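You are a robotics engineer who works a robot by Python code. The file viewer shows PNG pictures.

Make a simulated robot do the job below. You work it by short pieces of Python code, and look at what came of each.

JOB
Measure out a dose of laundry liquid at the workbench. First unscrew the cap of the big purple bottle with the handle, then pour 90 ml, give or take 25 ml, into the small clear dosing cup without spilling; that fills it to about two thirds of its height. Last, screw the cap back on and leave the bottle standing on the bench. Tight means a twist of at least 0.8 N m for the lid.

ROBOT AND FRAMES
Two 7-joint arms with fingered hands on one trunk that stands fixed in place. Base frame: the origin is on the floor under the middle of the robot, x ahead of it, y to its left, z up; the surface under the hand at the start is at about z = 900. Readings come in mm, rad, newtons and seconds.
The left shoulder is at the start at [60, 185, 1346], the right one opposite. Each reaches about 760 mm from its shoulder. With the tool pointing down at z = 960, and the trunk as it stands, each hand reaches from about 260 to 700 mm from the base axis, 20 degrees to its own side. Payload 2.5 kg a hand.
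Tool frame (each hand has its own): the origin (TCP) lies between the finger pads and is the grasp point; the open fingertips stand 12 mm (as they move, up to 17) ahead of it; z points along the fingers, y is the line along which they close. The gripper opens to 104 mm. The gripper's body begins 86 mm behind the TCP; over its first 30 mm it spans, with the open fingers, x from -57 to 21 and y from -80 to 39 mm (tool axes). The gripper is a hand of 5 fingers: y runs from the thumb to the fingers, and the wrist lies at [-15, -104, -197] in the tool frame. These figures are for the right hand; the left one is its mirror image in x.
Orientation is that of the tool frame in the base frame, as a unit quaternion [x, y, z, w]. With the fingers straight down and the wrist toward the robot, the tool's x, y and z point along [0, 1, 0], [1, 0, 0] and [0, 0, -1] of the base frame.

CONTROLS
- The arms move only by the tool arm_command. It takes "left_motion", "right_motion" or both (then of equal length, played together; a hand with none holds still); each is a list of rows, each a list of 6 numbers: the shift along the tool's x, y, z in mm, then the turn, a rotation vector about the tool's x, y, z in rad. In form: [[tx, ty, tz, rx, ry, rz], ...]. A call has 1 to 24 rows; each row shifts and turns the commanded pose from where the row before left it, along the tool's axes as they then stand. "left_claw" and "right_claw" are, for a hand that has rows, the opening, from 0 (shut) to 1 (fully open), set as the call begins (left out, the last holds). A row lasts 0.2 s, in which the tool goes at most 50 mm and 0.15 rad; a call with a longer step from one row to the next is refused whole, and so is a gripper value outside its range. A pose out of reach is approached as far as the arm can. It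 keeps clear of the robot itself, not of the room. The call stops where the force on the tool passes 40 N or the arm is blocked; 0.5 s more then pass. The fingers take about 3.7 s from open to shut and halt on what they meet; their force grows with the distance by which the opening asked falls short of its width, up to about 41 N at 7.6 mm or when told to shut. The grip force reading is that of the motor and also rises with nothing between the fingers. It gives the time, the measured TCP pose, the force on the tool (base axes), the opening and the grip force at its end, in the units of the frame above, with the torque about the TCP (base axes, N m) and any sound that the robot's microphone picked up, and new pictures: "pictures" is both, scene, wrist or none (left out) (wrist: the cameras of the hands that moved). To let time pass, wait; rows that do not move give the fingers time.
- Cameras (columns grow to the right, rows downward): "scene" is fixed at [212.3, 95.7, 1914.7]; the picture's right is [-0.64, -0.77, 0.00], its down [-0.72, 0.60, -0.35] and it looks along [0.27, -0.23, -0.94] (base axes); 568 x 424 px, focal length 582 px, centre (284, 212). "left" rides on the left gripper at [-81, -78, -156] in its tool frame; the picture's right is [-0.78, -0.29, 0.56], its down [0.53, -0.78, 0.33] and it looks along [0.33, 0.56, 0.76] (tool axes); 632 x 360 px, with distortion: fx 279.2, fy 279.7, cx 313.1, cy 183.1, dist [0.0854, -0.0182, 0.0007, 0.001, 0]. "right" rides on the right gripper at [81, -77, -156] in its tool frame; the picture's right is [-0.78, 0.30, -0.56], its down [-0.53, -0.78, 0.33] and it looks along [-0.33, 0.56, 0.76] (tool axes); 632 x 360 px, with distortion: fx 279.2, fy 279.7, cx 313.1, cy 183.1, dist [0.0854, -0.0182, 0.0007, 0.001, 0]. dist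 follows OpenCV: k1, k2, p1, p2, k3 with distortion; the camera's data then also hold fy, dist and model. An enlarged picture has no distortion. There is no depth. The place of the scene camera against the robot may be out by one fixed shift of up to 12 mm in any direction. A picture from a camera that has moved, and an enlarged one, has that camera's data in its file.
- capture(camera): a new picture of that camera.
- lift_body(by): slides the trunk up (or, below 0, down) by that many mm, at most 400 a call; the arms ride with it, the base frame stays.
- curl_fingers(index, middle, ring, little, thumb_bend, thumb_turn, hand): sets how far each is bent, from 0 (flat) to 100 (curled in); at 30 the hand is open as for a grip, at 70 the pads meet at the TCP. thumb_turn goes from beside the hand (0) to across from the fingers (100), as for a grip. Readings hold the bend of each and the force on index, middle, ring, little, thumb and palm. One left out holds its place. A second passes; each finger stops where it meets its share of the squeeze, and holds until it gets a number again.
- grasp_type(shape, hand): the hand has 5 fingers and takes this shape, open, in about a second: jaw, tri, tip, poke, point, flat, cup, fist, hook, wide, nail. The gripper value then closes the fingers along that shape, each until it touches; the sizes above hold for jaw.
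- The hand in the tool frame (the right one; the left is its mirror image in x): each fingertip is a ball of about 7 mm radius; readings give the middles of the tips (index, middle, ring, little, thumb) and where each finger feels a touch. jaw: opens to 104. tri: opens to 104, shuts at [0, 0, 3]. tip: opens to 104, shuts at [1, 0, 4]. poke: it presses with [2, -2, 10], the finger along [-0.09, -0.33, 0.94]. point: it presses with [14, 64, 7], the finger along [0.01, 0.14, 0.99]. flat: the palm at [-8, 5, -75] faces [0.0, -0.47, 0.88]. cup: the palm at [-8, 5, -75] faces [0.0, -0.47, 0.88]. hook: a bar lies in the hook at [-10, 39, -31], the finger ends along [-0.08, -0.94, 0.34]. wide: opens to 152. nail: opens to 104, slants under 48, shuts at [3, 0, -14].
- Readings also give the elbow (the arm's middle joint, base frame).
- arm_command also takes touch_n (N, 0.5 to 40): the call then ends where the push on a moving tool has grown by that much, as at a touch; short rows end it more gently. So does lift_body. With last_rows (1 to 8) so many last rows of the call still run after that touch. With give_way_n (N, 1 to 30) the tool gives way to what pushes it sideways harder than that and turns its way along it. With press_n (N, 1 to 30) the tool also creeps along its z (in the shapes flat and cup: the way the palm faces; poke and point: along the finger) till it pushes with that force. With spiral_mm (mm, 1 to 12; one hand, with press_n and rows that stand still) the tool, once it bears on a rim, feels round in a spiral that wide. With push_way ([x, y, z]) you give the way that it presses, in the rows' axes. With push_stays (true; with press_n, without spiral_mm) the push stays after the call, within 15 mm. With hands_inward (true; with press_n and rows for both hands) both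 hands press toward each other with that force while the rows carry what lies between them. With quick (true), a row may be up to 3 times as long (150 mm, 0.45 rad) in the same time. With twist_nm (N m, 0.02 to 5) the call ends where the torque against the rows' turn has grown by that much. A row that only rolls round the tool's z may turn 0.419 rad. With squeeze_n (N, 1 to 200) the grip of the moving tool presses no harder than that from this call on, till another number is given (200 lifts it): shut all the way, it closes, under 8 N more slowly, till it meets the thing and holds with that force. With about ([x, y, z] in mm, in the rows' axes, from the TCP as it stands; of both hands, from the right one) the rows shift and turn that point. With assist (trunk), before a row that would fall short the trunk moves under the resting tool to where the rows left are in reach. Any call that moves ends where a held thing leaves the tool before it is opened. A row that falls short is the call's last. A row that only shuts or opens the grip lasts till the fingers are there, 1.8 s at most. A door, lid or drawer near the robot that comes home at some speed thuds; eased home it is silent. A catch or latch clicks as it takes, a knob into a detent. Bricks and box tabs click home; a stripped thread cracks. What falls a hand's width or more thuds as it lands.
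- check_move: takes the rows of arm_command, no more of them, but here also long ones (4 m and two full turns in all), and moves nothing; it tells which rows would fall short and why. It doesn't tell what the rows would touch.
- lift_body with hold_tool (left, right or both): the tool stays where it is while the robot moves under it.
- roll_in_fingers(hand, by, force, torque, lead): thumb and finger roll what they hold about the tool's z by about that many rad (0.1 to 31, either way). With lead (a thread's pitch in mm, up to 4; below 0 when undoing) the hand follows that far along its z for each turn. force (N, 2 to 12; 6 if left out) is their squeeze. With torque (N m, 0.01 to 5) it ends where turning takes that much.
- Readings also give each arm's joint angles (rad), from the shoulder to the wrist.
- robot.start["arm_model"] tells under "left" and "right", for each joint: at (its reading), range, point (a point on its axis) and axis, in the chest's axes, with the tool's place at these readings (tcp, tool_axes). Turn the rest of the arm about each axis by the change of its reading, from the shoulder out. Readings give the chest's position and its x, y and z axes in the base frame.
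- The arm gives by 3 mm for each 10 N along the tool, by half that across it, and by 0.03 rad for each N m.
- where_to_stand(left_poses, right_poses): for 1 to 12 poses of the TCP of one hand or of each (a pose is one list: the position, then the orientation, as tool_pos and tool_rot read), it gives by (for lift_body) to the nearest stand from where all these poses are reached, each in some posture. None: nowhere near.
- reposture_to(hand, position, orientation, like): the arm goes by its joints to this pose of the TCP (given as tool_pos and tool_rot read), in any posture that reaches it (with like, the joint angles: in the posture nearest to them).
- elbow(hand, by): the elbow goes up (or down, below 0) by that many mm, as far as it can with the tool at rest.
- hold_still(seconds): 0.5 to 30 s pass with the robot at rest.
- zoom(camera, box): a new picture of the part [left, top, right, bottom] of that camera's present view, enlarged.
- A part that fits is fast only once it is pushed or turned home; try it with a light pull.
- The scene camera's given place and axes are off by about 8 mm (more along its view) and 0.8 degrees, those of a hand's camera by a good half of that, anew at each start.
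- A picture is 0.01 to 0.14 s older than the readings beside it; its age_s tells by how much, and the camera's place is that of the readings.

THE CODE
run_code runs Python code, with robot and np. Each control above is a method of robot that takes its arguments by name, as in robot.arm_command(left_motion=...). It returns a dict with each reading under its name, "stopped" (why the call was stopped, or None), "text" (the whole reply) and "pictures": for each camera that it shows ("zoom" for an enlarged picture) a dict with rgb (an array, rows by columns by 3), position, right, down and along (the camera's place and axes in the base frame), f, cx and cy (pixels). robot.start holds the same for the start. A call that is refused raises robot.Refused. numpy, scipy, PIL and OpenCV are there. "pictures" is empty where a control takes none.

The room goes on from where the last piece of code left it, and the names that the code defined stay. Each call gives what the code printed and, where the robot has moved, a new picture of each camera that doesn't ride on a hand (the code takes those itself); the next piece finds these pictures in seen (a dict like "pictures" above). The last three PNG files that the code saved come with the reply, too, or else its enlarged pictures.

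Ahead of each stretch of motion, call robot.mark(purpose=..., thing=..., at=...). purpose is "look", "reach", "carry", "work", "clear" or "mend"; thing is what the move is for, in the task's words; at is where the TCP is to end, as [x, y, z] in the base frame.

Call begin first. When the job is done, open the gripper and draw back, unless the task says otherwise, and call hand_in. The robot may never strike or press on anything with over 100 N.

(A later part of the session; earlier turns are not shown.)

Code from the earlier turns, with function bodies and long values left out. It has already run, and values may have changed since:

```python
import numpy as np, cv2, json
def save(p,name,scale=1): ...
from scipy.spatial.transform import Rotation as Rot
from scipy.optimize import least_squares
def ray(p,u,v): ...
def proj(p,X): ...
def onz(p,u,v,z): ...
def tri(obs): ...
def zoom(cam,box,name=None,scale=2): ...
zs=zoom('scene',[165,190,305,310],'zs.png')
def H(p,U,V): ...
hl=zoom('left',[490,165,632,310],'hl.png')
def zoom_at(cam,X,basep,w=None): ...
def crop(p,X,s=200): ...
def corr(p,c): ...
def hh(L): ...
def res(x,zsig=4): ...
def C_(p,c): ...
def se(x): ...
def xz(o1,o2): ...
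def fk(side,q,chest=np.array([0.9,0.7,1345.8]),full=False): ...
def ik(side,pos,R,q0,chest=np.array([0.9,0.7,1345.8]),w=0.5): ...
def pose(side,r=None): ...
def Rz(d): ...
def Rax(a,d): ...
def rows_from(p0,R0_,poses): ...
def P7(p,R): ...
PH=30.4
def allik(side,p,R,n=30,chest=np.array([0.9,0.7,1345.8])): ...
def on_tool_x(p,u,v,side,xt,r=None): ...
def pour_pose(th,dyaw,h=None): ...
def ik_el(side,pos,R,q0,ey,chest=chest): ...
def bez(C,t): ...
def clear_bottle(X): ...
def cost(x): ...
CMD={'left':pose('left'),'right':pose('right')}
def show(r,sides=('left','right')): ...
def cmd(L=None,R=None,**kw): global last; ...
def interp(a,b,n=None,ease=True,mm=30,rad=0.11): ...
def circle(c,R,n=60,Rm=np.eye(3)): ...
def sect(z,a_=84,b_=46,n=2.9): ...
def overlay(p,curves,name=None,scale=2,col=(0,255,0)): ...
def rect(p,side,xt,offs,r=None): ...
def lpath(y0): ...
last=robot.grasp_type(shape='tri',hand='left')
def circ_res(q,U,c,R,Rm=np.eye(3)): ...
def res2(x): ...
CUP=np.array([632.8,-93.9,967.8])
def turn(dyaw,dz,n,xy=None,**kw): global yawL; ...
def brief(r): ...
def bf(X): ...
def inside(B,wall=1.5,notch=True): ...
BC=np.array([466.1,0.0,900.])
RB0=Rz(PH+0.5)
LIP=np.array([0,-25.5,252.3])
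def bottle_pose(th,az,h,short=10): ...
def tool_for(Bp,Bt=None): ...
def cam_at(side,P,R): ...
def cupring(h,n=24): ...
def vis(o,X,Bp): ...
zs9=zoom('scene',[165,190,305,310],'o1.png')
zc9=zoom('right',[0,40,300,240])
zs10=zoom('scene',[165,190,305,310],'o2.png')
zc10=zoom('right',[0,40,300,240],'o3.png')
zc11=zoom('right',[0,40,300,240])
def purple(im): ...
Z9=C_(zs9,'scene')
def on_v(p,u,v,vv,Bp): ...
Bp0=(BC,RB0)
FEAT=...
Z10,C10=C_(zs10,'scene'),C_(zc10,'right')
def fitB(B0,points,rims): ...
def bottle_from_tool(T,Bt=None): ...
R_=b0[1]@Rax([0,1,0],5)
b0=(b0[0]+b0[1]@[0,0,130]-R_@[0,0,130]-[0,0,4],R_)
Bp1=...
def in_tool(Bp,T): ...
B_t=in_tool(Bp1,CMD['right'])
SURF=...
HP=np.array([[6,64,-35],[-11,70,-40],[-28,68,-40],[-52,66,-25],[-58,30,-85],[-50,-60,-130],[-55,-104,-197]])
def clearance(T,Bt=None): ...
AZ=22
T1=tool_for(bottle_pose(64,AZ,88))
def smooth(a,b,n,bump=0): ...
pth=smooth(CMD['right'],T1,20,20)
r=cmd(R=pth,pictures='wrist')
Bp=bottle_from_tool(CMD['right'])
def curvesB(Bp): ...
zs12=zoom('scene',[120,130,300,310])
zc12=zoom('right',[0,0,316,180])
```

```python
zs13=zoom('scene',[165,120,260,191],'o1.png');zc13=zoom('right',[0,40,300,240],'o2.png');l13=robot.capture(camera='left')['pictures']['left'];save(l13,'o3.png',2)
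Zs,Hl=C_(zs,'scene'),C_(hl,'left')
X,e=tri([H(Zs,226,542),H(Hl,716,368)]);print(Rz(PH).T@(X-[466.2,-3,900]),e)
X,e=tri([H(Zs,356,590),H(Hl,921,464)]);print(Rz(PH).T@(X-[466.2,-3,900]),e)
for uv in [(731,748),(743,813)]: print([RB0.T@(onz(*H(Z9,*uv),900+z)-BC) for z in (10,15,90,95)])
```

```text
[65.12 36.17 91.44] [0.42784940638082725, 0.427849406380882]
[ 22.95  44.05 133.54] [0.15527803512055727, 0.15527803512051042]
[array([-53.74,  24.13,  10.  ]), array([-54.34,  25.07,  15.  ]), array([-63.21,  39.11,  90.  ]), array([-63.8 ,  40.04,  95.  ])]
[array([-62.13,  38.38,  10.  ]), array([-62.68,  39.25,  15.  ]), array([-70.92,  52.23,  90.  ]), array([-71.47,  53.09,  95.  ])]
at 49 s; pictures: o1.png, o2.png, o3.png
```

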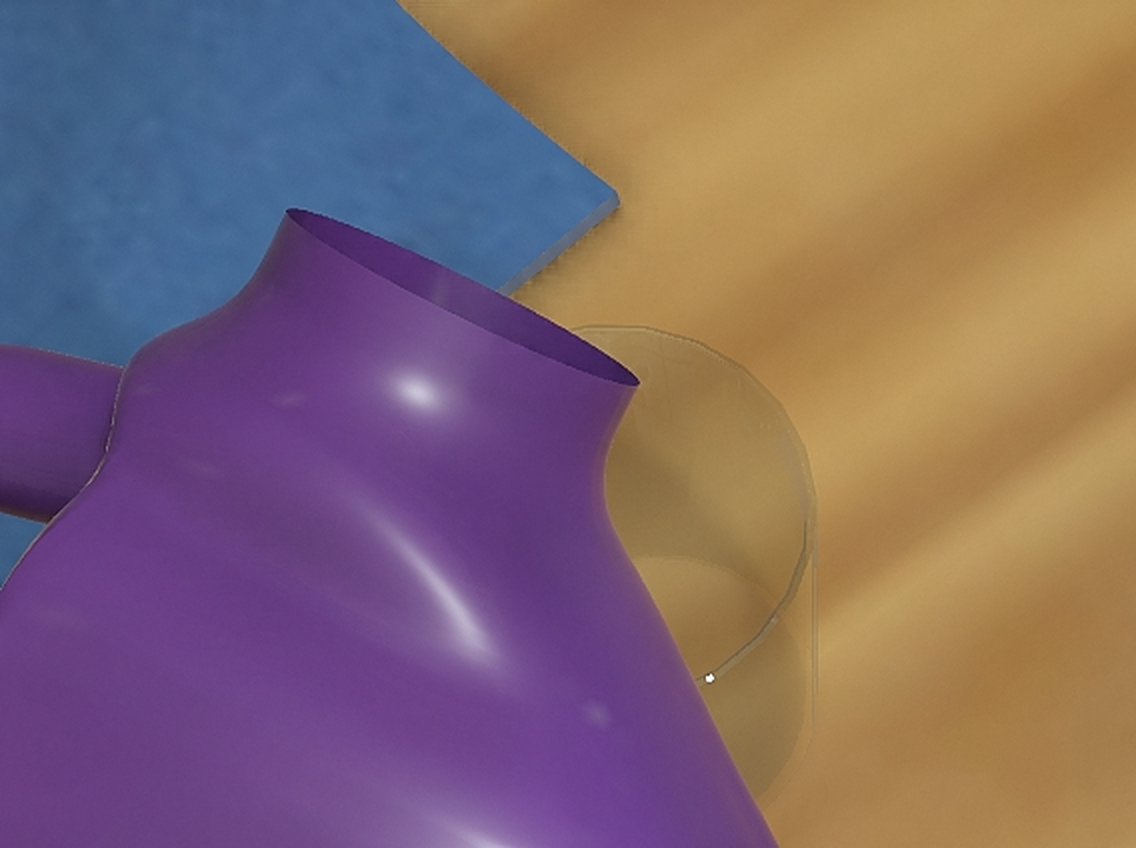

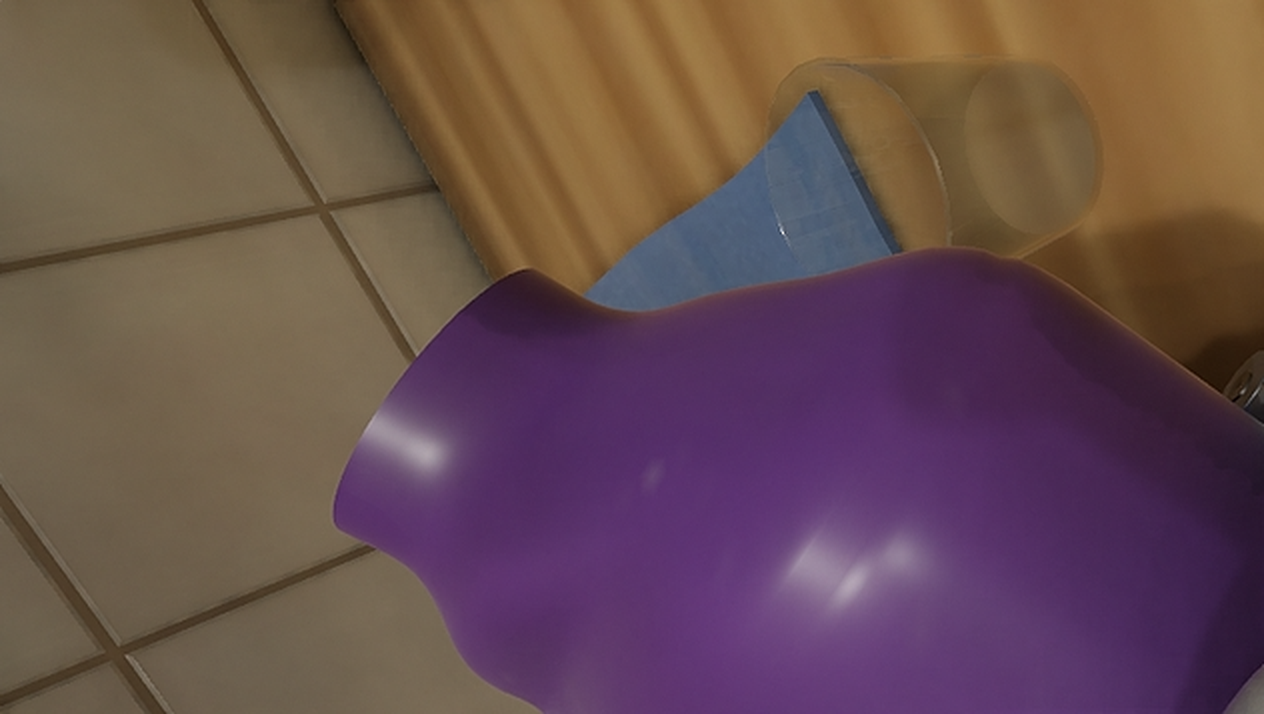

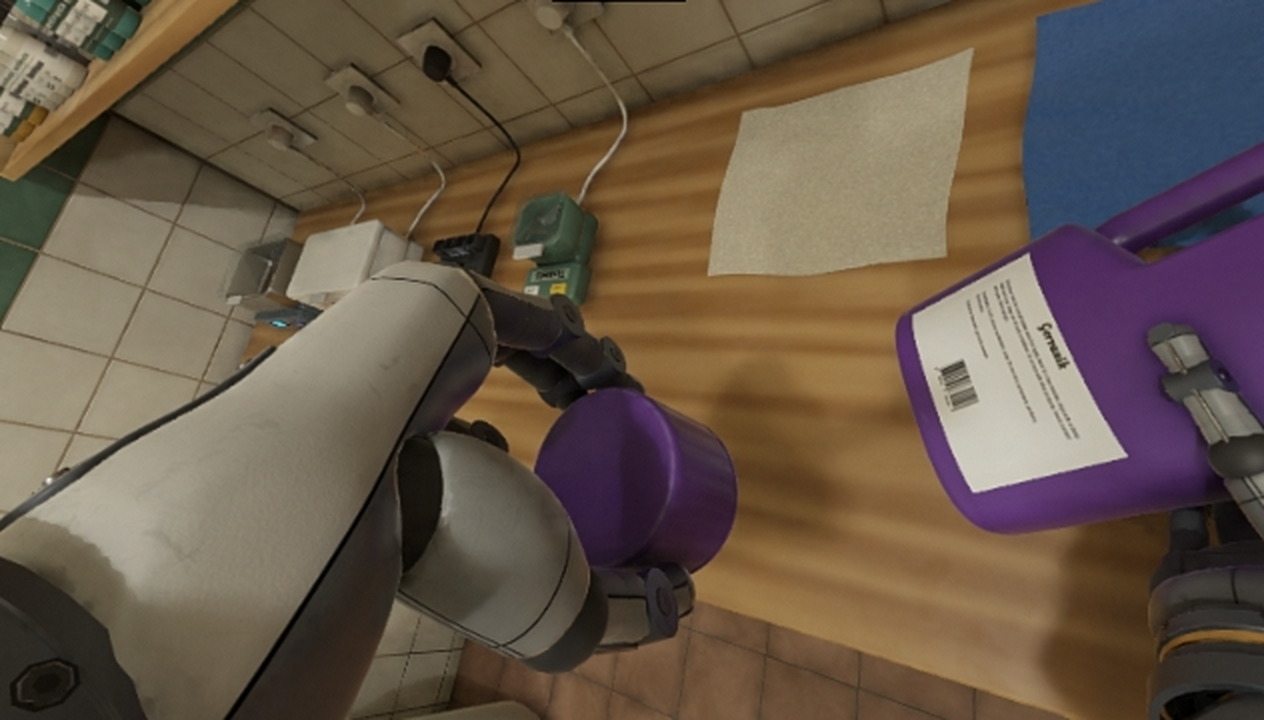

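```python
Z12,Z13,C13,L13=C_(zs12,'scene'),C_(zs13,'scene'),C_(zc13,'right'),C_(l13,'left')
lab={'TL':[(139,394),(1029,253)],'TR':[(442,577),(1128,457)],'BR':[(344,774),(973,493)],'BL':[(48,586),(913,314)]}
LX={n:tri([H(Z12,*a_),H(L13,*b_)]) for n,(a_,b_) in lab.items()};print(LX)
w_=np.linalg.norm(LX['TL'][0]-LX['TR'][0]);h_=np.linalg.norm(LX['TL'][0]-LX['BL'][0]);print(w_,h_)
FEAT.update({'TL':np.array([w_/2,38,92]),'TR':np.array([-w_/2,38,92]),'BR':np.array([-w_/2,38,92-h_]),'BL':np.array([w_/2,38,92-h_])})
b0=bottle_from_tool(CMD['right']); b0=(b0[0]+b0[1]@[-3,-3,1],b0[1])
Bp2=fitB(b0,[(n,Z12,*lab[n][0]) for n in lab]+[(n,L13,*lab[n][1]) for n in lab],[(Z13,hh([(288,210),(380,235),(500,290),(600,348),(639,384),(540,352),(430,302),(330,246)])),(C13,hh([(333,515),(345,465),(390,390),(455,317),(520,269)]))])
def report(Bp):
    lip=Bp[0]+Bp[1]@LIP; print('tilt',np.degrees(np.arccos(Bp[1][2,2])),'az',np.degrees(np.arctan2(Bp[1][1,2],Bp[1][0,2]))+90,'roll',np.degrees(np.arcsin(Bp[1][2,0])),'lip rel cup (side,short,up)',Rz(AZ).T@(lip-CUP))
report(Bp2)
B_t=in_tool(Bp2,CMD['right']);B_t2=B_t
# cup volume table
for hgt in (30,35,40,42,45,50,55):
    zz=np.linspace(3,hgt,200); rr=25.3+(31.0-25.3)*(zz-3)/65; print(hgt,round(np.trapezoid(np.pi*rr**2,zz)/1000,1),end='; ')
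```

```text
{'TL': (array([ 612.79,   93.54, 1074.59]), [0.08784031264290412, 0.08784031264294799]), 'TR': (array([ 514.94,   52.74, 1027.12]), [0.5381910073705922, 0.5381910073706391]), 'BR': (array([ 488.77,  118.65, 1004.63]), [1.1332935674381068, 1.1332935674381774]), 'BL': (array([ 604.4 ,  156.96, 1015.48]), [1.329509997084385, 1.329509997084403])}
116.15773697625644 87.10376525050795
fit [11.21 -1.45 -4.  ] [ -2.1  -10.95  -2.06] rms 2.708035244084251
tilt 58.54864922735881 az 14.579408231858906 roll 9.45643332081915 lip rel cup (side,short,up) [-3.44  6.31 93.52]
30 59.5; 35 71.8; 40 84.4; 42 89.5; 45 97.3; 50 110.7; 55 124.5;
at 49 s; pictures: none, as the robot has not moved
```

```python
for zb in (10,12,14):
  for hw in (63,64):
    FEAT.update({'TL':np.array([hw,38,91.]),'TR':np.array([-hw,38,91.]),'BR':np.array([-hw,38,zb]),'BL':np.array([hw,38,zb])})
    Bp2=fitB(b0,[(n,Z12,*lab[n][0]) for n in lab],[(Z13,hh([(288,210),(380,235),(500,290),(600,348),(639,384),(540,352),(430,302),(330,246)])),(C13,hh([(333,515),(345,465),(390,390),(455,317),(520,269)]))])
    print(zb,hw,end=' ');report(Bp2)
```

```text
fit [ 8.07 -1.33 -3.69] [-3.01 -3.15 -3.52] rms 1.1321516471273683
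10 63 tilt 60.100302418892994 az 17.44944942498499 roll 1.9089584587800836 lip rel cup (side,short,up) [-4.46  6.2  90.23]
fit [ 7.54 -1.45 -3.72] [-3.46 -1.53 -3.95] rms 1.179042688014507
10 64 tilt 60.23119983232463 az 17.909112452720535 roll 0.25235270789499176 lip rel cup (side,short,up) [-4.9   6.19 89.91]
fit [ 6.79 -0.6  -2.29] [-2.31 -1.9  -3.44] rms 0.8793542661338741
12 63 tilt 61.18023341831724 az 18.047689403315275 roll 0.979094354610111 lip rel cup (side,short,up) [-4.66  6.6  89.38]
fit [ 6.23 -0.74 -2.29] [-2.74 -0.28 -3.87] rms 0.9187540022751
12 64 tilt 61.32908782643199 az 18.48556700283899 roll -0.6809052126797203 lip rel cup (side,short,up) [-5.17  6.58 89.06]
fit [ 5.47  0.09 -0.81] [-1.6  -0.72 -3.35] rms 0.6499054758499763
14 63 tilt 62.24789136827951 az 18.585078455006 roll 0.1210916550480529 lip rel cup (side,short,up) [-4.99  7.03 88.62]
fit [ 4.9  -0.04 -0.79] [-2.08  0.92 -3.79] rms 0.6786101032044365
14 64 tilt 62.376514858265004 az 19.014035321293207 roll -1.5758034739299622 lip rel cup (side,short,up) [-5.53  7.04 88.38]
at 49 s; pictures: none, as the robot has not moved
```

```python
FEAT.update({'TL':np.array([63.3,38,91.]),'TR':np.array([-63.3,38,91.]),'BR':np.array([-63.3,38,18]),'BL':np.array([63.3,38,18])})
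Bp2=fitB(b0,[(n,Z12,*lab[n][0]) for n in lab],[(Z13,hh([(288,210),(380,235),(500,290),(600,348),(639,384),(540,352),(430,302),(330,246)])),(C13,hh([(333,515),(345,465),(390,390),(455,317),(520,269)]))]);report(Bp2)
B_t=in_tool(Bp2,CMD['right']);B_t2=B_t
AZ=21
T2=tool_for(bottle_pose(76,AZ,36))
pth=smooth(CMD['right'],T2,10);print([tuple(map(float,clearance(T))) for T in pth])
robot.mark(purpose='work',thing='pour laundry liquid into the dosing cup',at=[float(v) for v in tool_for(bottle_pose(85,AZ,20))[0]])
r=cmd(R=pth+[T2]*2);brief(r);print(r['right_fingertips'],r['right_joint angles'],T2[0],np.degrees(Rot.from_matrix(pose('right')[1]@T2[1].T).as_rotvec()))
Bp=bottle_from_tool(CMD['right'])
zs14=zoom('scene',[165,125,260,196]);zc14=zoom('right',[40,20,320,180])
overlay(C_(zs14,'scene'),curvesB(Bp),'o1.png');overlay(C_(zc14,'right'),curvesB(Bp),'o2.png');
```

```text
fit [2.73 1.36 2.25] [-0.51  1.82 -3.3 ] rms 0.5868027436946583
tilt 64.17269372828369 az 19.614202220980772 roll -1.8846933193829831 lip rel cup (side,short,up) [-5.94  8.09 87.64]
[(26.4, 46.8), (26.0, 44.4), (25.5, 41.4), (24.9, 37.9), (24.4, 33.9), (23.9, 30.7), (23.5, 27.9), (23.2, 26.0), (23.0, 24.5), (22.9, 22.9)]
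t 51.7 stop None {}
   left [440.9, 190.2, 1264.1] rot [ 0.    0.   35.38] F [0.62, 0.08, -0.1] M [0.01, 0.01, -0.03] ff [6.8, 7.5, 0.0, 0.0, 13.9, 0.0]
   right [559.1, 20.4, 997.4] rot [69.73 30.41 -8.49] F [0.18, 0.09, -11.03] M [-0.58, 0.1, -0.01] ff [29.4, 18.0, 4.1, 0.1, 38.2, 0.0]
[[5.3, 51.0, 4.8], [-10.9, 49.4, 4.9], [-28.2, 49.0, 2.1], [-43.3, 57.0, -19.0], [-0.3, -49.3, 4.3]] [0.56, 0.145, -1.052, 1.415, -0.168, -1.073, -2.419] [559.16  19.44 997.02] [-0.31  0.14 -0.34]
at 52 s; pictures: scene, o1.png, o2.png
```

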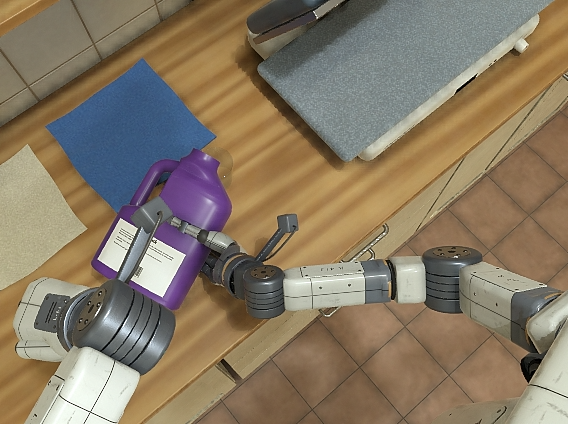

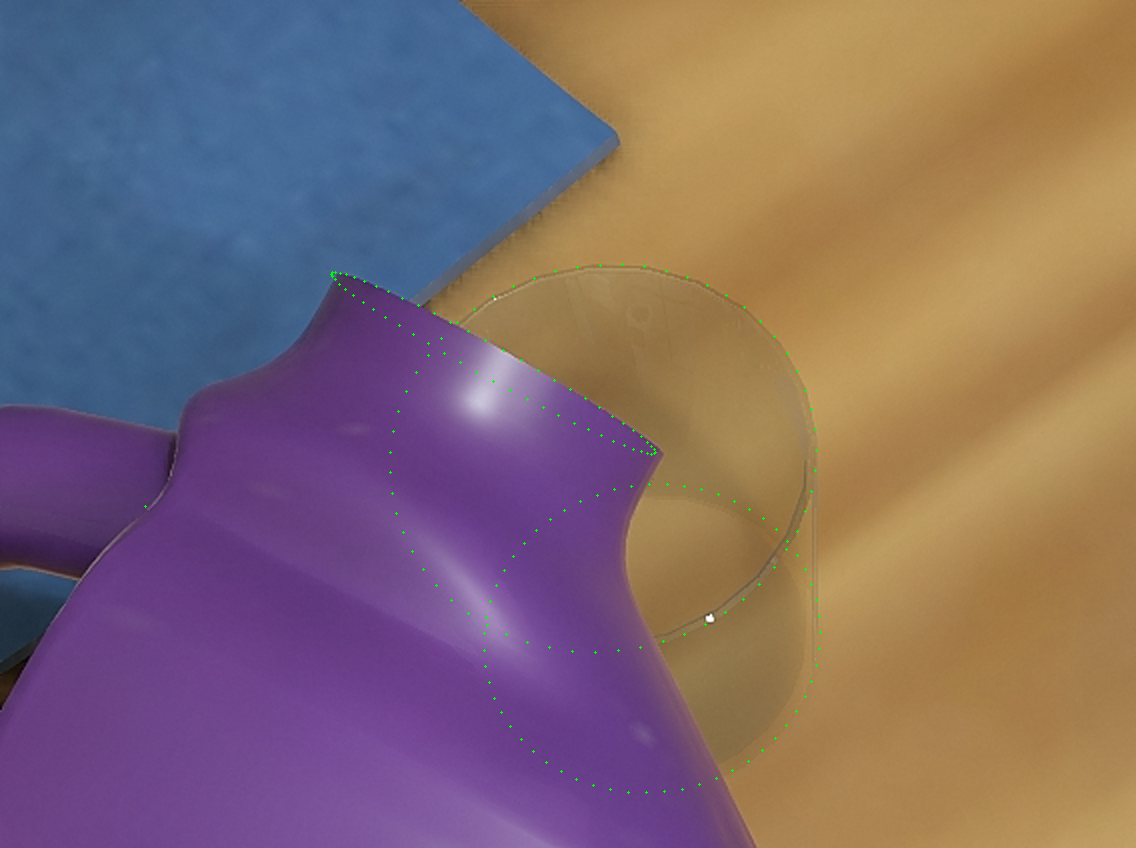

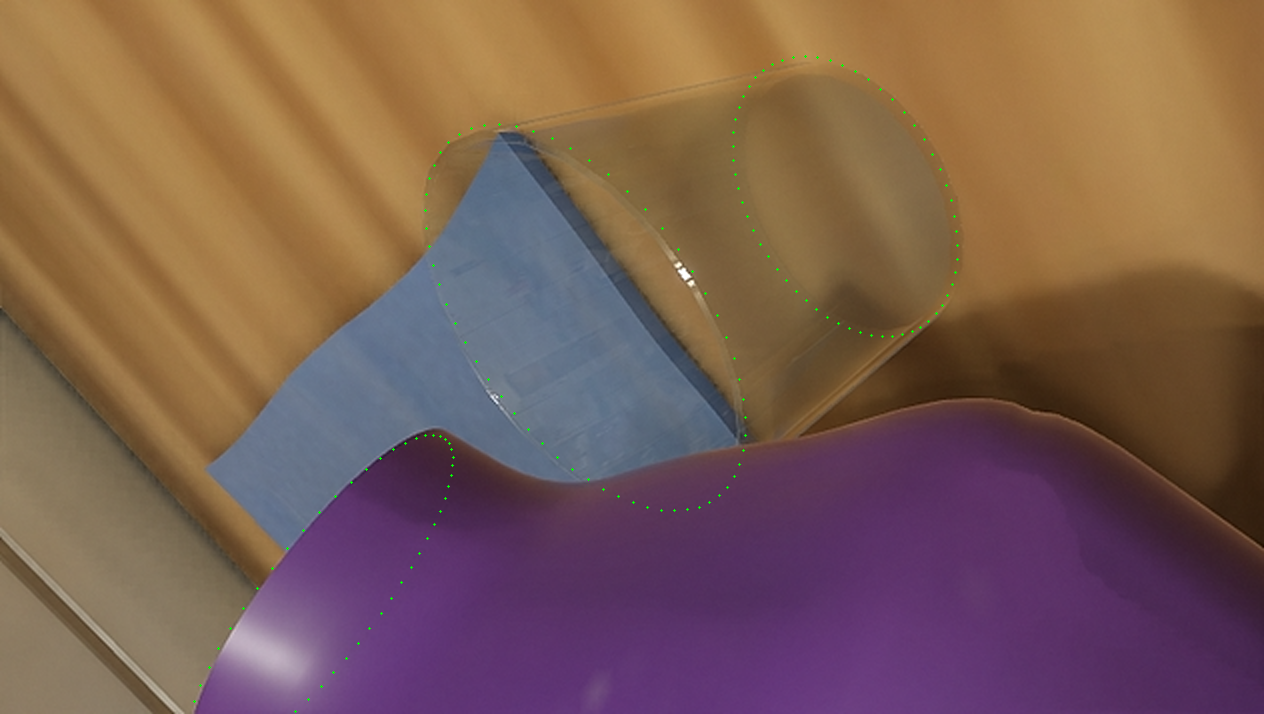

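```python
CLOTH=np.array([[706,-144,903],[950,-139,903],[940,100,903],[699,94,903],[690,-20,903]],float)
def rin(z): return 25.3+(31.0-25.3)*(z-3)/65
def vol(hgt):
    if hgt<=3: return 0.
    zz=np.linspace(3,hgt,50); return float(np.trapezoid(np.pi*rin(zz)**2,zz)/1000)
def level(p,cam,st=4):
    q=C_(p,cam); im=cv2.blur(p['rgb'],(3,3))[::st,::st].astype(np.float32); Hh,W=im.shape[:2]
    v,u=np.mgrid[:Hh,:W]*st+0.5
    d=q['along']+((u-q['cx'])/q['f'])[...,None]*q['right']+((v-q['cy'])/q['f'])[...,None]*q['down']; o=q['position']
    hm=np.full((Hh,W),99.)
    for z in np.arange(67,2.9,-1.):
        t=(900+z-o[2])/d[...,2]; hm[np.hypot(o[0]+t*d[...,0]-CUP[0],o[1]+t*d[...,1]-CUP[1])<rin(z)]=z
    r_,g_,b_=im.transpose(2,0,1)
    bad=((b_>1.15*g_)&(r_>1.08*g_)).astype(np.uint8)
    cv2.fillPoly(bad,[(proj(q,CLOTH)/st).astype(np.int32)],1); bad=cv2.dilate(bad,np.ones((5,5),np.uint8))>0
    ok=(hm<99)&~bad; teal=(b_>0.8*r_)&(g_>0.93*r_)
    hs=hm[ok];ts=teal[ok]; cand=np.arange(2,68)
    err=np.array([(ts!=(hs<=c)).sum() for c in cand])
    return float(cand[err.argmin()]),int(ts.sum()),int(ok.sum()),int(err.min())
print(level(zc14,'right'),level(zs14,'scene'))
TH=76.; FR=[]
def hlip(th): return float(np.interp(th,[64,76,80,83,90],[88,36,25,20,19]))
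def tilt_to(th,n=1):
    global TH
    r=cmd(R=[tool_for(bottle_pose(t,AZ,hlip(t))) for t in np.linspace(TH,th,n+1)[1:]]); TH=th; return r
def watch(r):
    p=zoom('right',[40,20,320,180]); L=level(p,'right'); FR.append((r['clock'],TH,L,p,r['right_force'][2])); print(r['clock'],round(TH,2),L,round(vol(L[0])),r['right_force'][2]); return L
while TH<87:
    r=tilt_to(TH+(0.9 if TH<79 else 0.45)); L=watch(r)
    if L[1]>25 or r['stopped'] or (len(FR)>3 and np.mean([f[4] for f in FR[-3:]])>-10.4): break
t0=r['clock']
while r['clock']-t0<2.0:
    r=tilt_to(TH); L=watch(r)
    if vol(L[0])>25 or np.mean([f[4] for f in FR[-3:]])>-10.3:
        r=tilt_to(TH-5,2); watch(r); break
save(FR[-1][3],'o2.png',2); save(FR[-4][3],'o3.png',2); zs15=zoom('scene',[165,125,260,196],'o1.png');print(level(zs15,'scene'))
```

```text
(2.0, 1, 1367, 1) (2.0, 1, 1123, 1)
52.4 76.9 (2.0, 1, 1358, 1) 0 -9.8
52.8 77.8 (2.0, 2, 1344, 2) 0 -11.4
53.5 78.7 (2.0, 2, 1425, 2) 0 -10.5
54.1 79.6 (2.0, 1, 1430, 1) 0 -10.6
54.8 80.05 (2.0, 1, 1463, 1) 0 -10.6
55.2 80.5 (2.0, 1, 1447, 1) 0 -10.1
55.7 80.95 (2.0, 3, 1460, 3) 0 -10.2
56.0 80.95 (2.0, 3, 1457, 3) 0 -11.1
56.3 80.95 (2.0, 3, 1450, 3) 0 -10.8
56.6 80.95 (2.0, 2, 1455, 2) 0 -10.7
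56.9 80.95 (2.0, 2, 1455, 2) 0 -10.8
57.3 80.95 (2.0, 2, 1455, 2) 0 -10.8
58.0 80.95 (2.0, 3, 1455, 3) 0 -10.9
(2.0, 1, 1106, 1)
at 58 s; pictures: scene, o2.png, o3.png, o1.png
```

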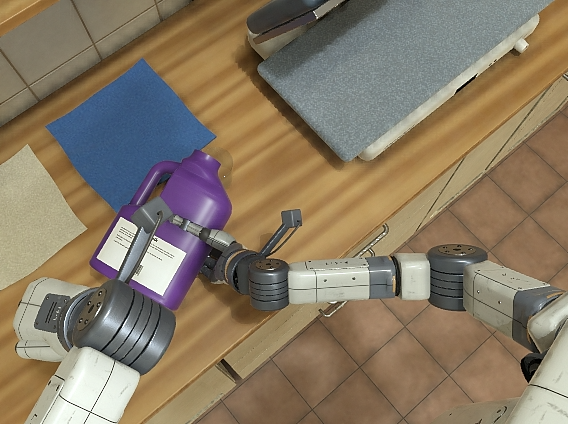

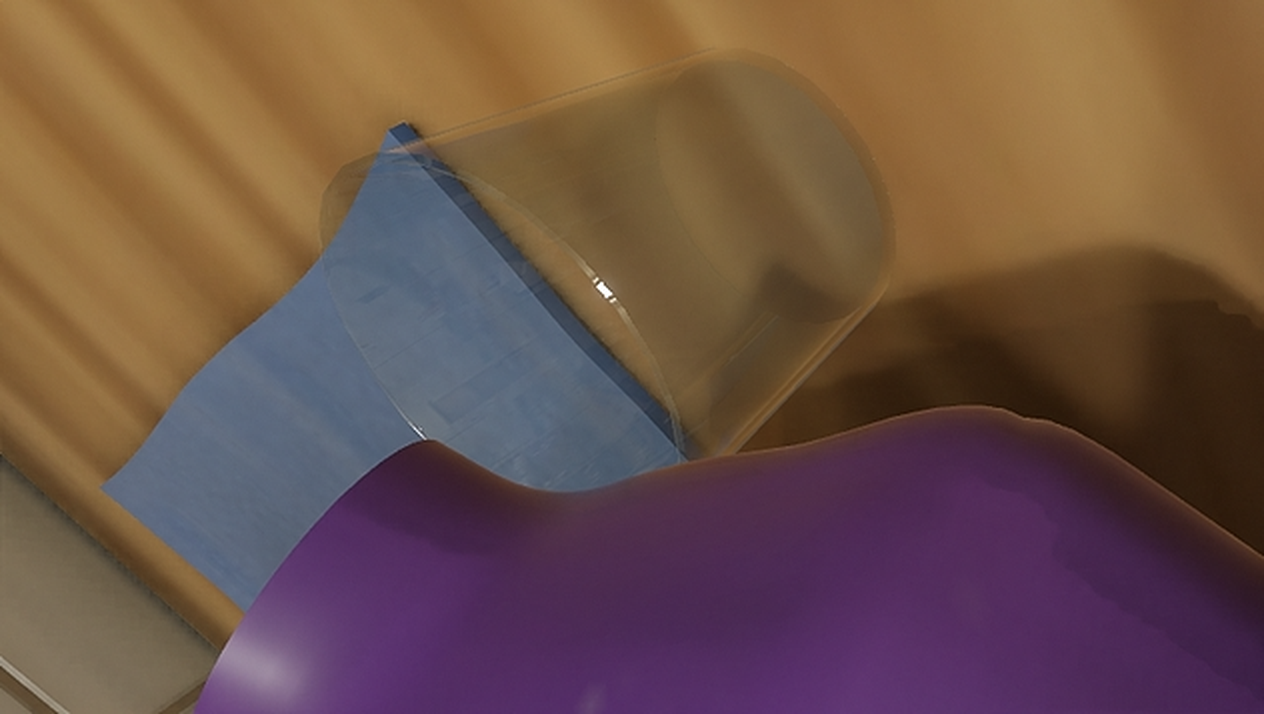

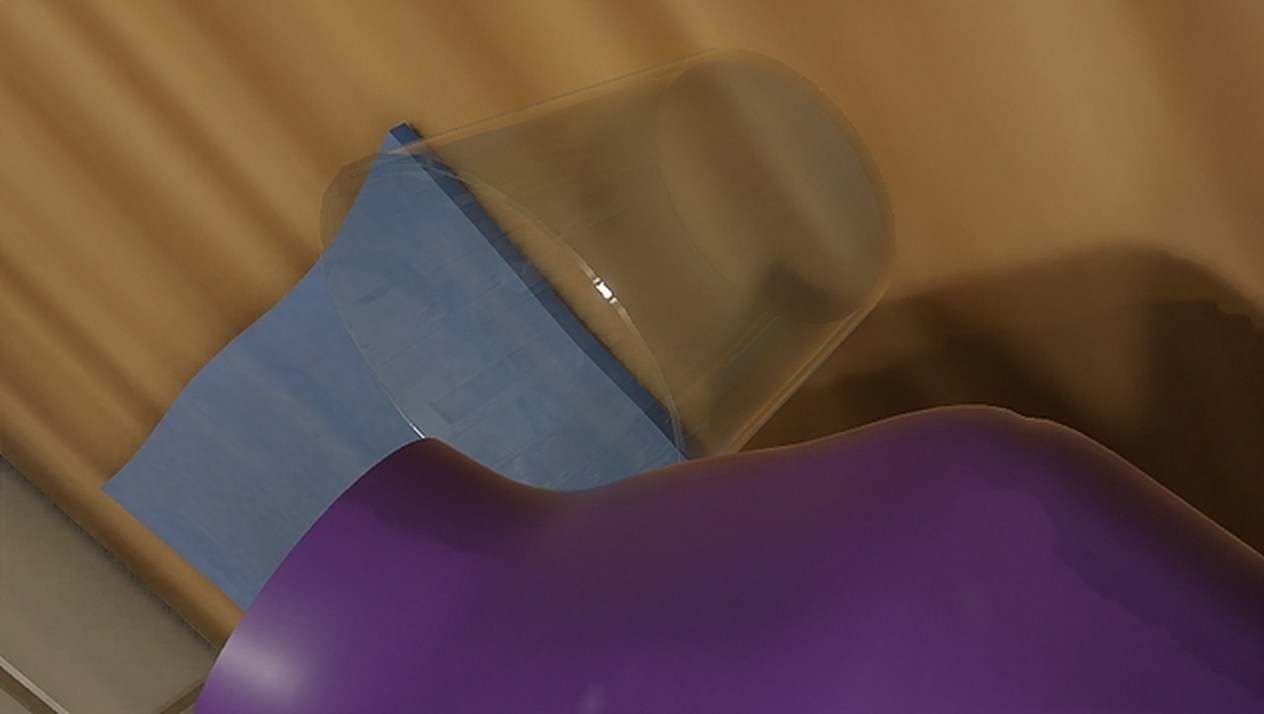

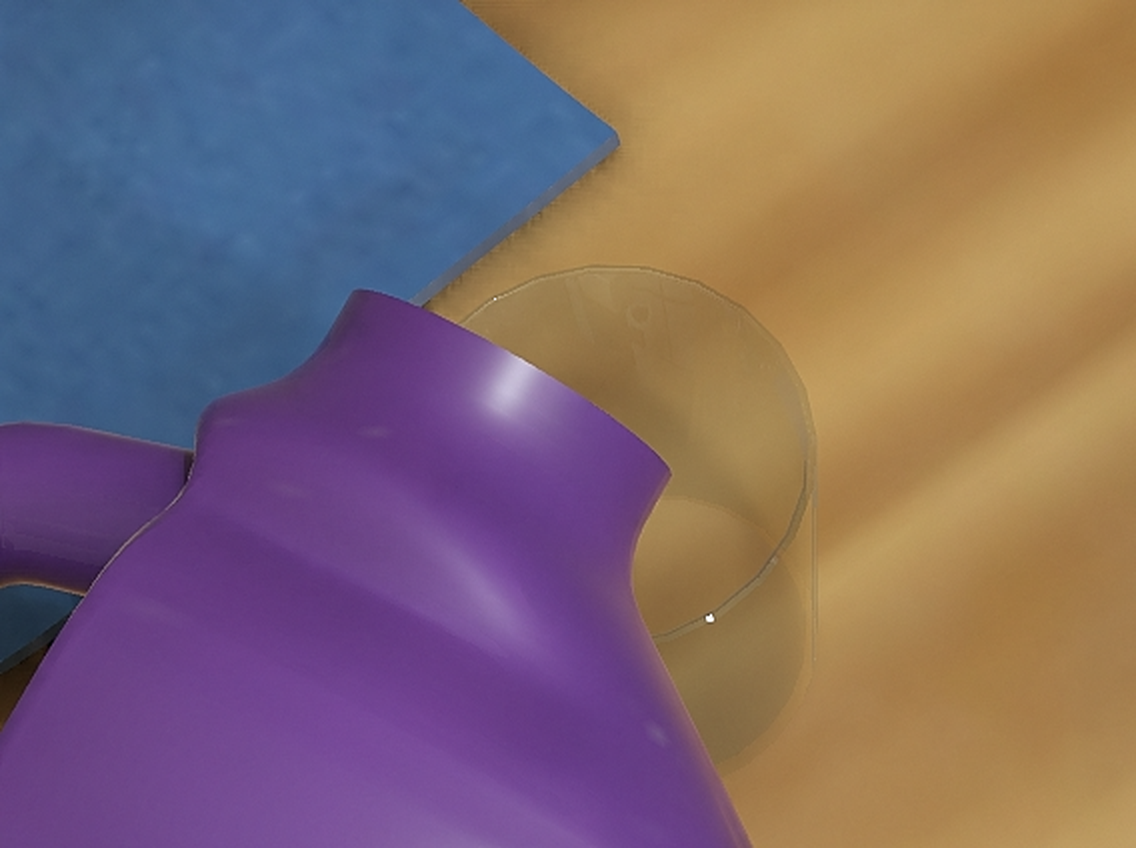

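```python
def chroma(p):
    q=C_(p,'right'); m=np.zeros(p['rgb'].shape[:2],np.uint8)
    cv2.fillPoly(m,[proj(q,circle([CUP[0],CUP[1],903],21)).astype(np.int32)],1); c=p['rgb'][m>0].mean(0); return np.round(c[1:]/c[0],3)
print([chroma(f[3]) for f in FR[-5:]]); ch0=chroma(FR[-1][3])
while TH<88.5:
    r=tilt_to(TH+0.4); L=watch(r); ch=chroma(FR[-1][3])
    if L[1]>25 or r['stopped'] or np.abs(ch-ch0).max()>0.06 or np.mean([f[4] for f in FR[-4:]])>-9.9: break
print(ch)
t0=r['clock']
while r['clock']-t0<1.0:
    r=tilt_to(TH); L=watch(r)
    if vol(L[0])>30 or np.mean([f[4] for f in FR[-4:]])>-9.9:
        r=tilt_to(TH-5,2); watch(r); break
save(FR[-1][3],'o2.png',2); save(FR[-4][3],'o3.png',2); zs15=zoom('scene',[165,125,260,196],'o1.png');print(level(zs15,'scene'))
```

```text
[array([0.78, 0.48]), array([0.78, 0.48]), array([0.78, 0.48]), array([0.78, 0.48]), array([0.78, 0.48])]
58.8 81.35 (2.0, 2, 1498, 2) 0 -10.7
59.4 81.75 (2.0, 1, 1466, 1) 0 -11.4
60.0 82.15 (2.0, 1, 1523, 1) 0 -10.7
60.6 82.55 (2.0, 3, 1555, 3) 0 -10.8
61.2 82.95 (2.0, 2, 1527, 2) 0 -11.0
61.7 83.35 (2.0, 2, 1565, 2) 0 -11.2
62.2 83.75 (2.0, 2, 1513, 2) 0 -11.2
62.9 84.15 (2.0, 2, 1497, 2) 0 -10.4
63.4 84.55 (2.0, 2, 1550, 2) 0 -9.8
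64.1 84.95 (2.0, 2, 1527, 2) 0 -10.1
64.5 85.35 (2.0, 1, 1559, 1) 0 -10.5
65.2 85.75 (2.0, 1, 1561, 1) 0 -11.8
65.9 86.15 (2.0, 2, 1591, 2) 0 -11.2
66.8 86.55 (2.0, 1, 1587, 1) 0 -10.2
67.6 86.95 (2.0, 3, 1595, 3) 0 -9.9
68.2 87.35 (2.0, 2, 1587, 2) 0 -10.6
69.1 87.75 (2.0, 1, 1618, 1) 0 -11.1
70.0 88.15 (2.0, 1, 1650, 1) 0 -9.9
71.0 88.55 (2.0, 2, 1615, 2) 0 -10.7
[0.78 0.49]
71.5 88.55 (2.0, 3, 1611, 3) 0 -10.0
72.0 88.55 (2.0, 3, 1611, 3) 0 -10.9
(2.0, 1, 1020, 1)
at 73 s; pictures: scene, o2.png, o3.png, o1.png
```

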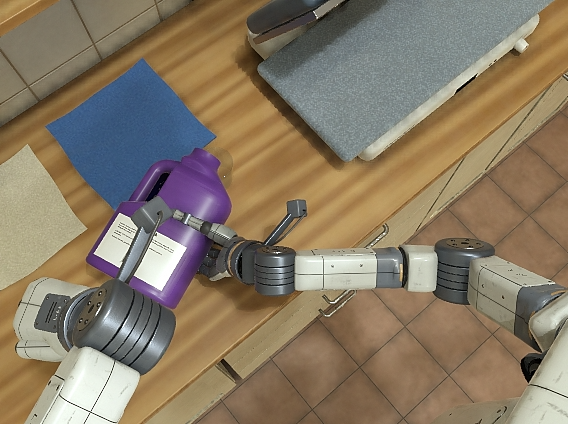

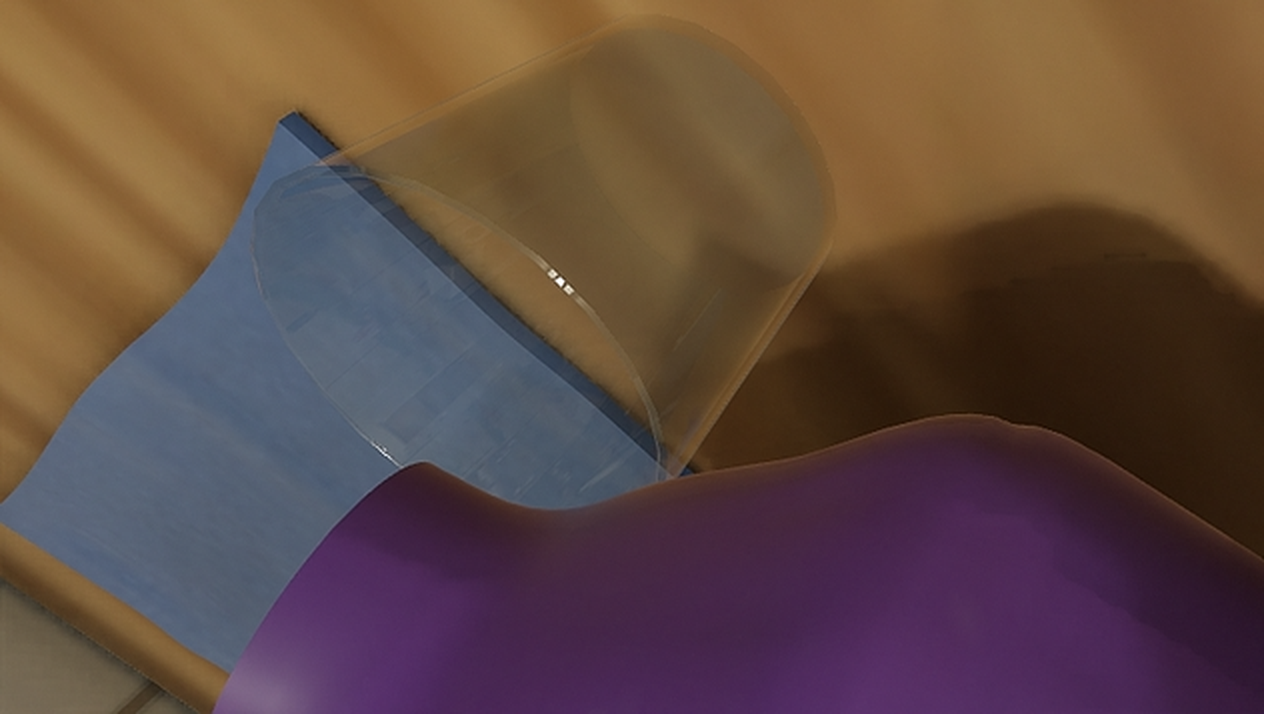

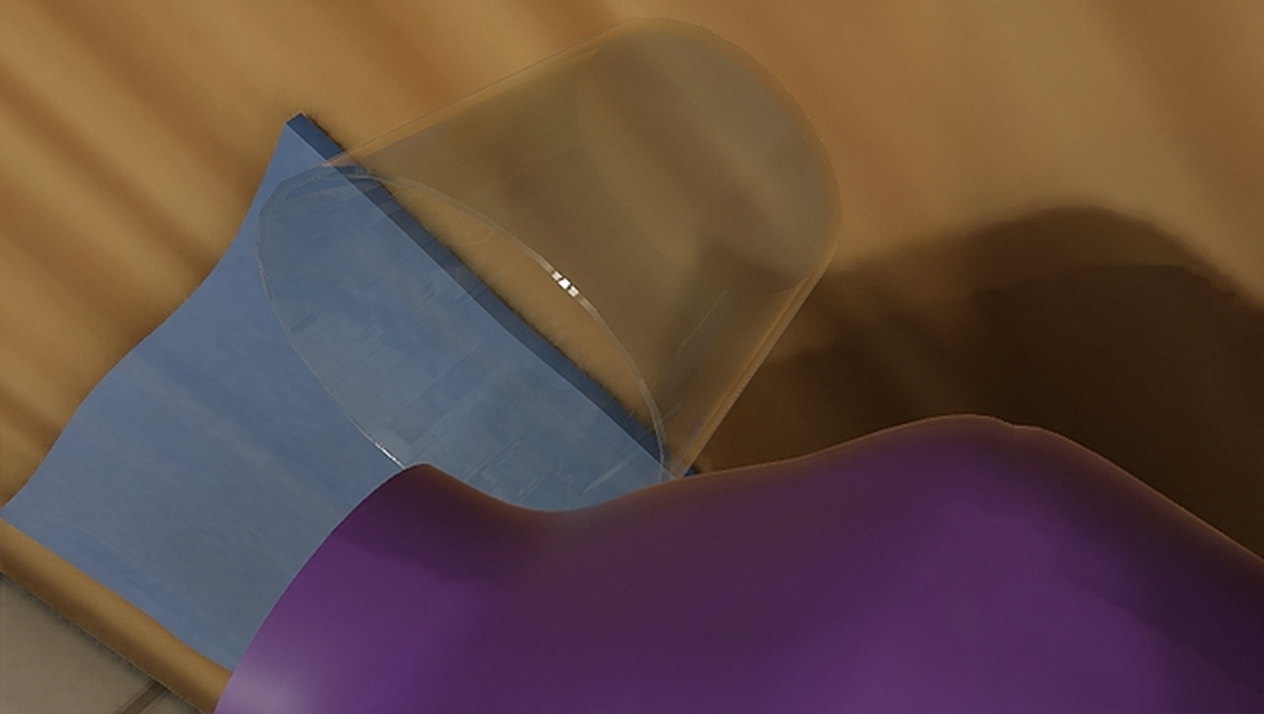

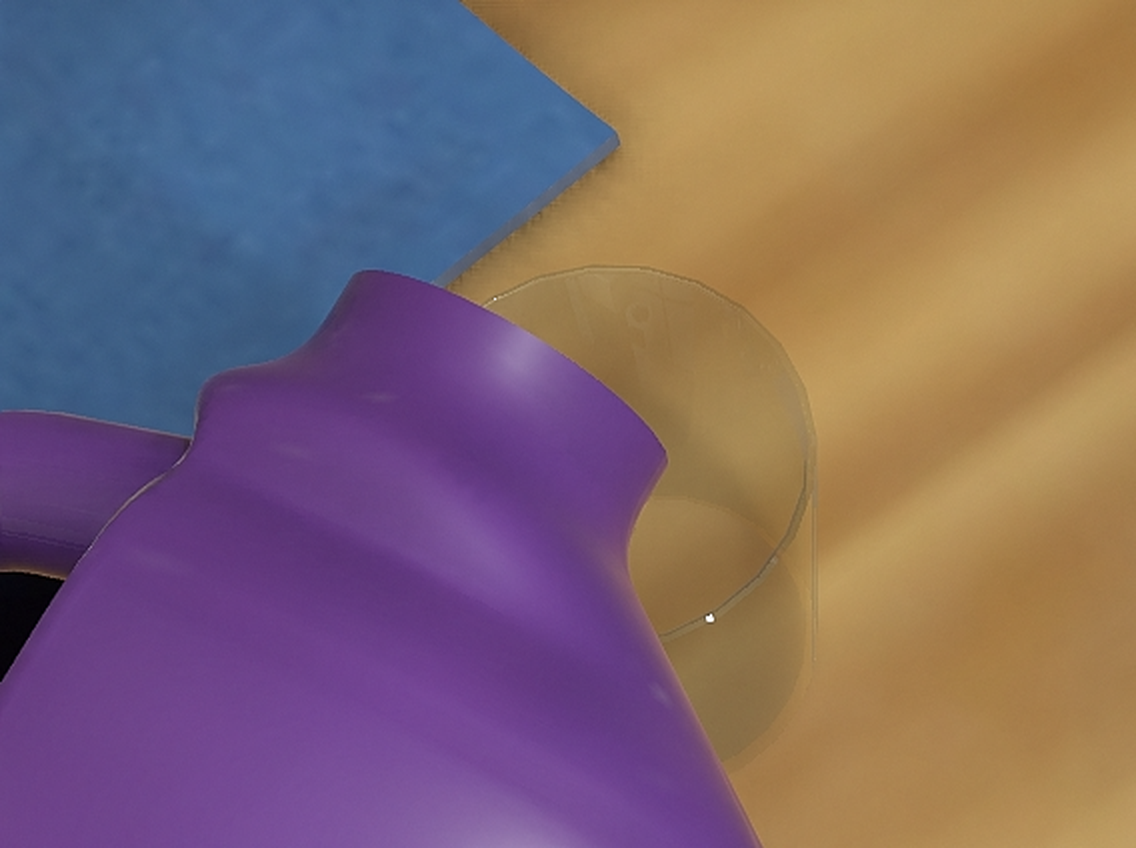

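```python
zs16=zoom('scene',[80,130,300,315],'o1.png');zc16=zoom('right',[0,40,300,240],'o2.png');l16=robot.capture(camera='left')['pictures']['left'];save(l16,'o3.png',2)
brief(last);print(last['right_fingertips'],last['right_touch'],last['right_joint angles'],CMD['right'][0],np.degrees(Rot.from_matrix(pose('right')[1]@CMD['right'][1].T).as_rotvec()))
```

```text
t 72.0 stop None {}
   left [440.9, 190.2, 1264.1] rot [ 0.    0.   35.38] F [-0.25, 0.21, 0.3] M [-0.03, 0.03, 0.02] ff [6.9, 7.7, 0.0, 0.1, 14.1, 0.1]
   right [558.3, 17.8, 1008.6] rot [81.17 36.08 -8.09] F [-0.57, 0.09, -9.81] M [-0.42, 0.1, 0.02] ff [36.8, 15.3, 3.4, 0.9, 41.3, 0.0]
[[5.9, 50.6, 5.5], [-10.6, 50.4, 4.4], [-26.7, 51.0, 1.3], [-42.7, 56.8, -19.4], [-3.6, -48.2, 4.0]] [[8.4, 42.5, -21.1], [-11.0, 46.9, 4.0], [-27.7, 46.1, 1.3], [-46.7, 40.2, -39.3], [-4.4, -44.8, 3.8]] [0.557, 0.215, -0.979, 1.499, 0.042, -0.997, -2.419] [ 559.68   18.09 1006.94] [-0.13  0.25 -0.06]
at 77 s; pictures: o1.png, o2.png, o3.png
```

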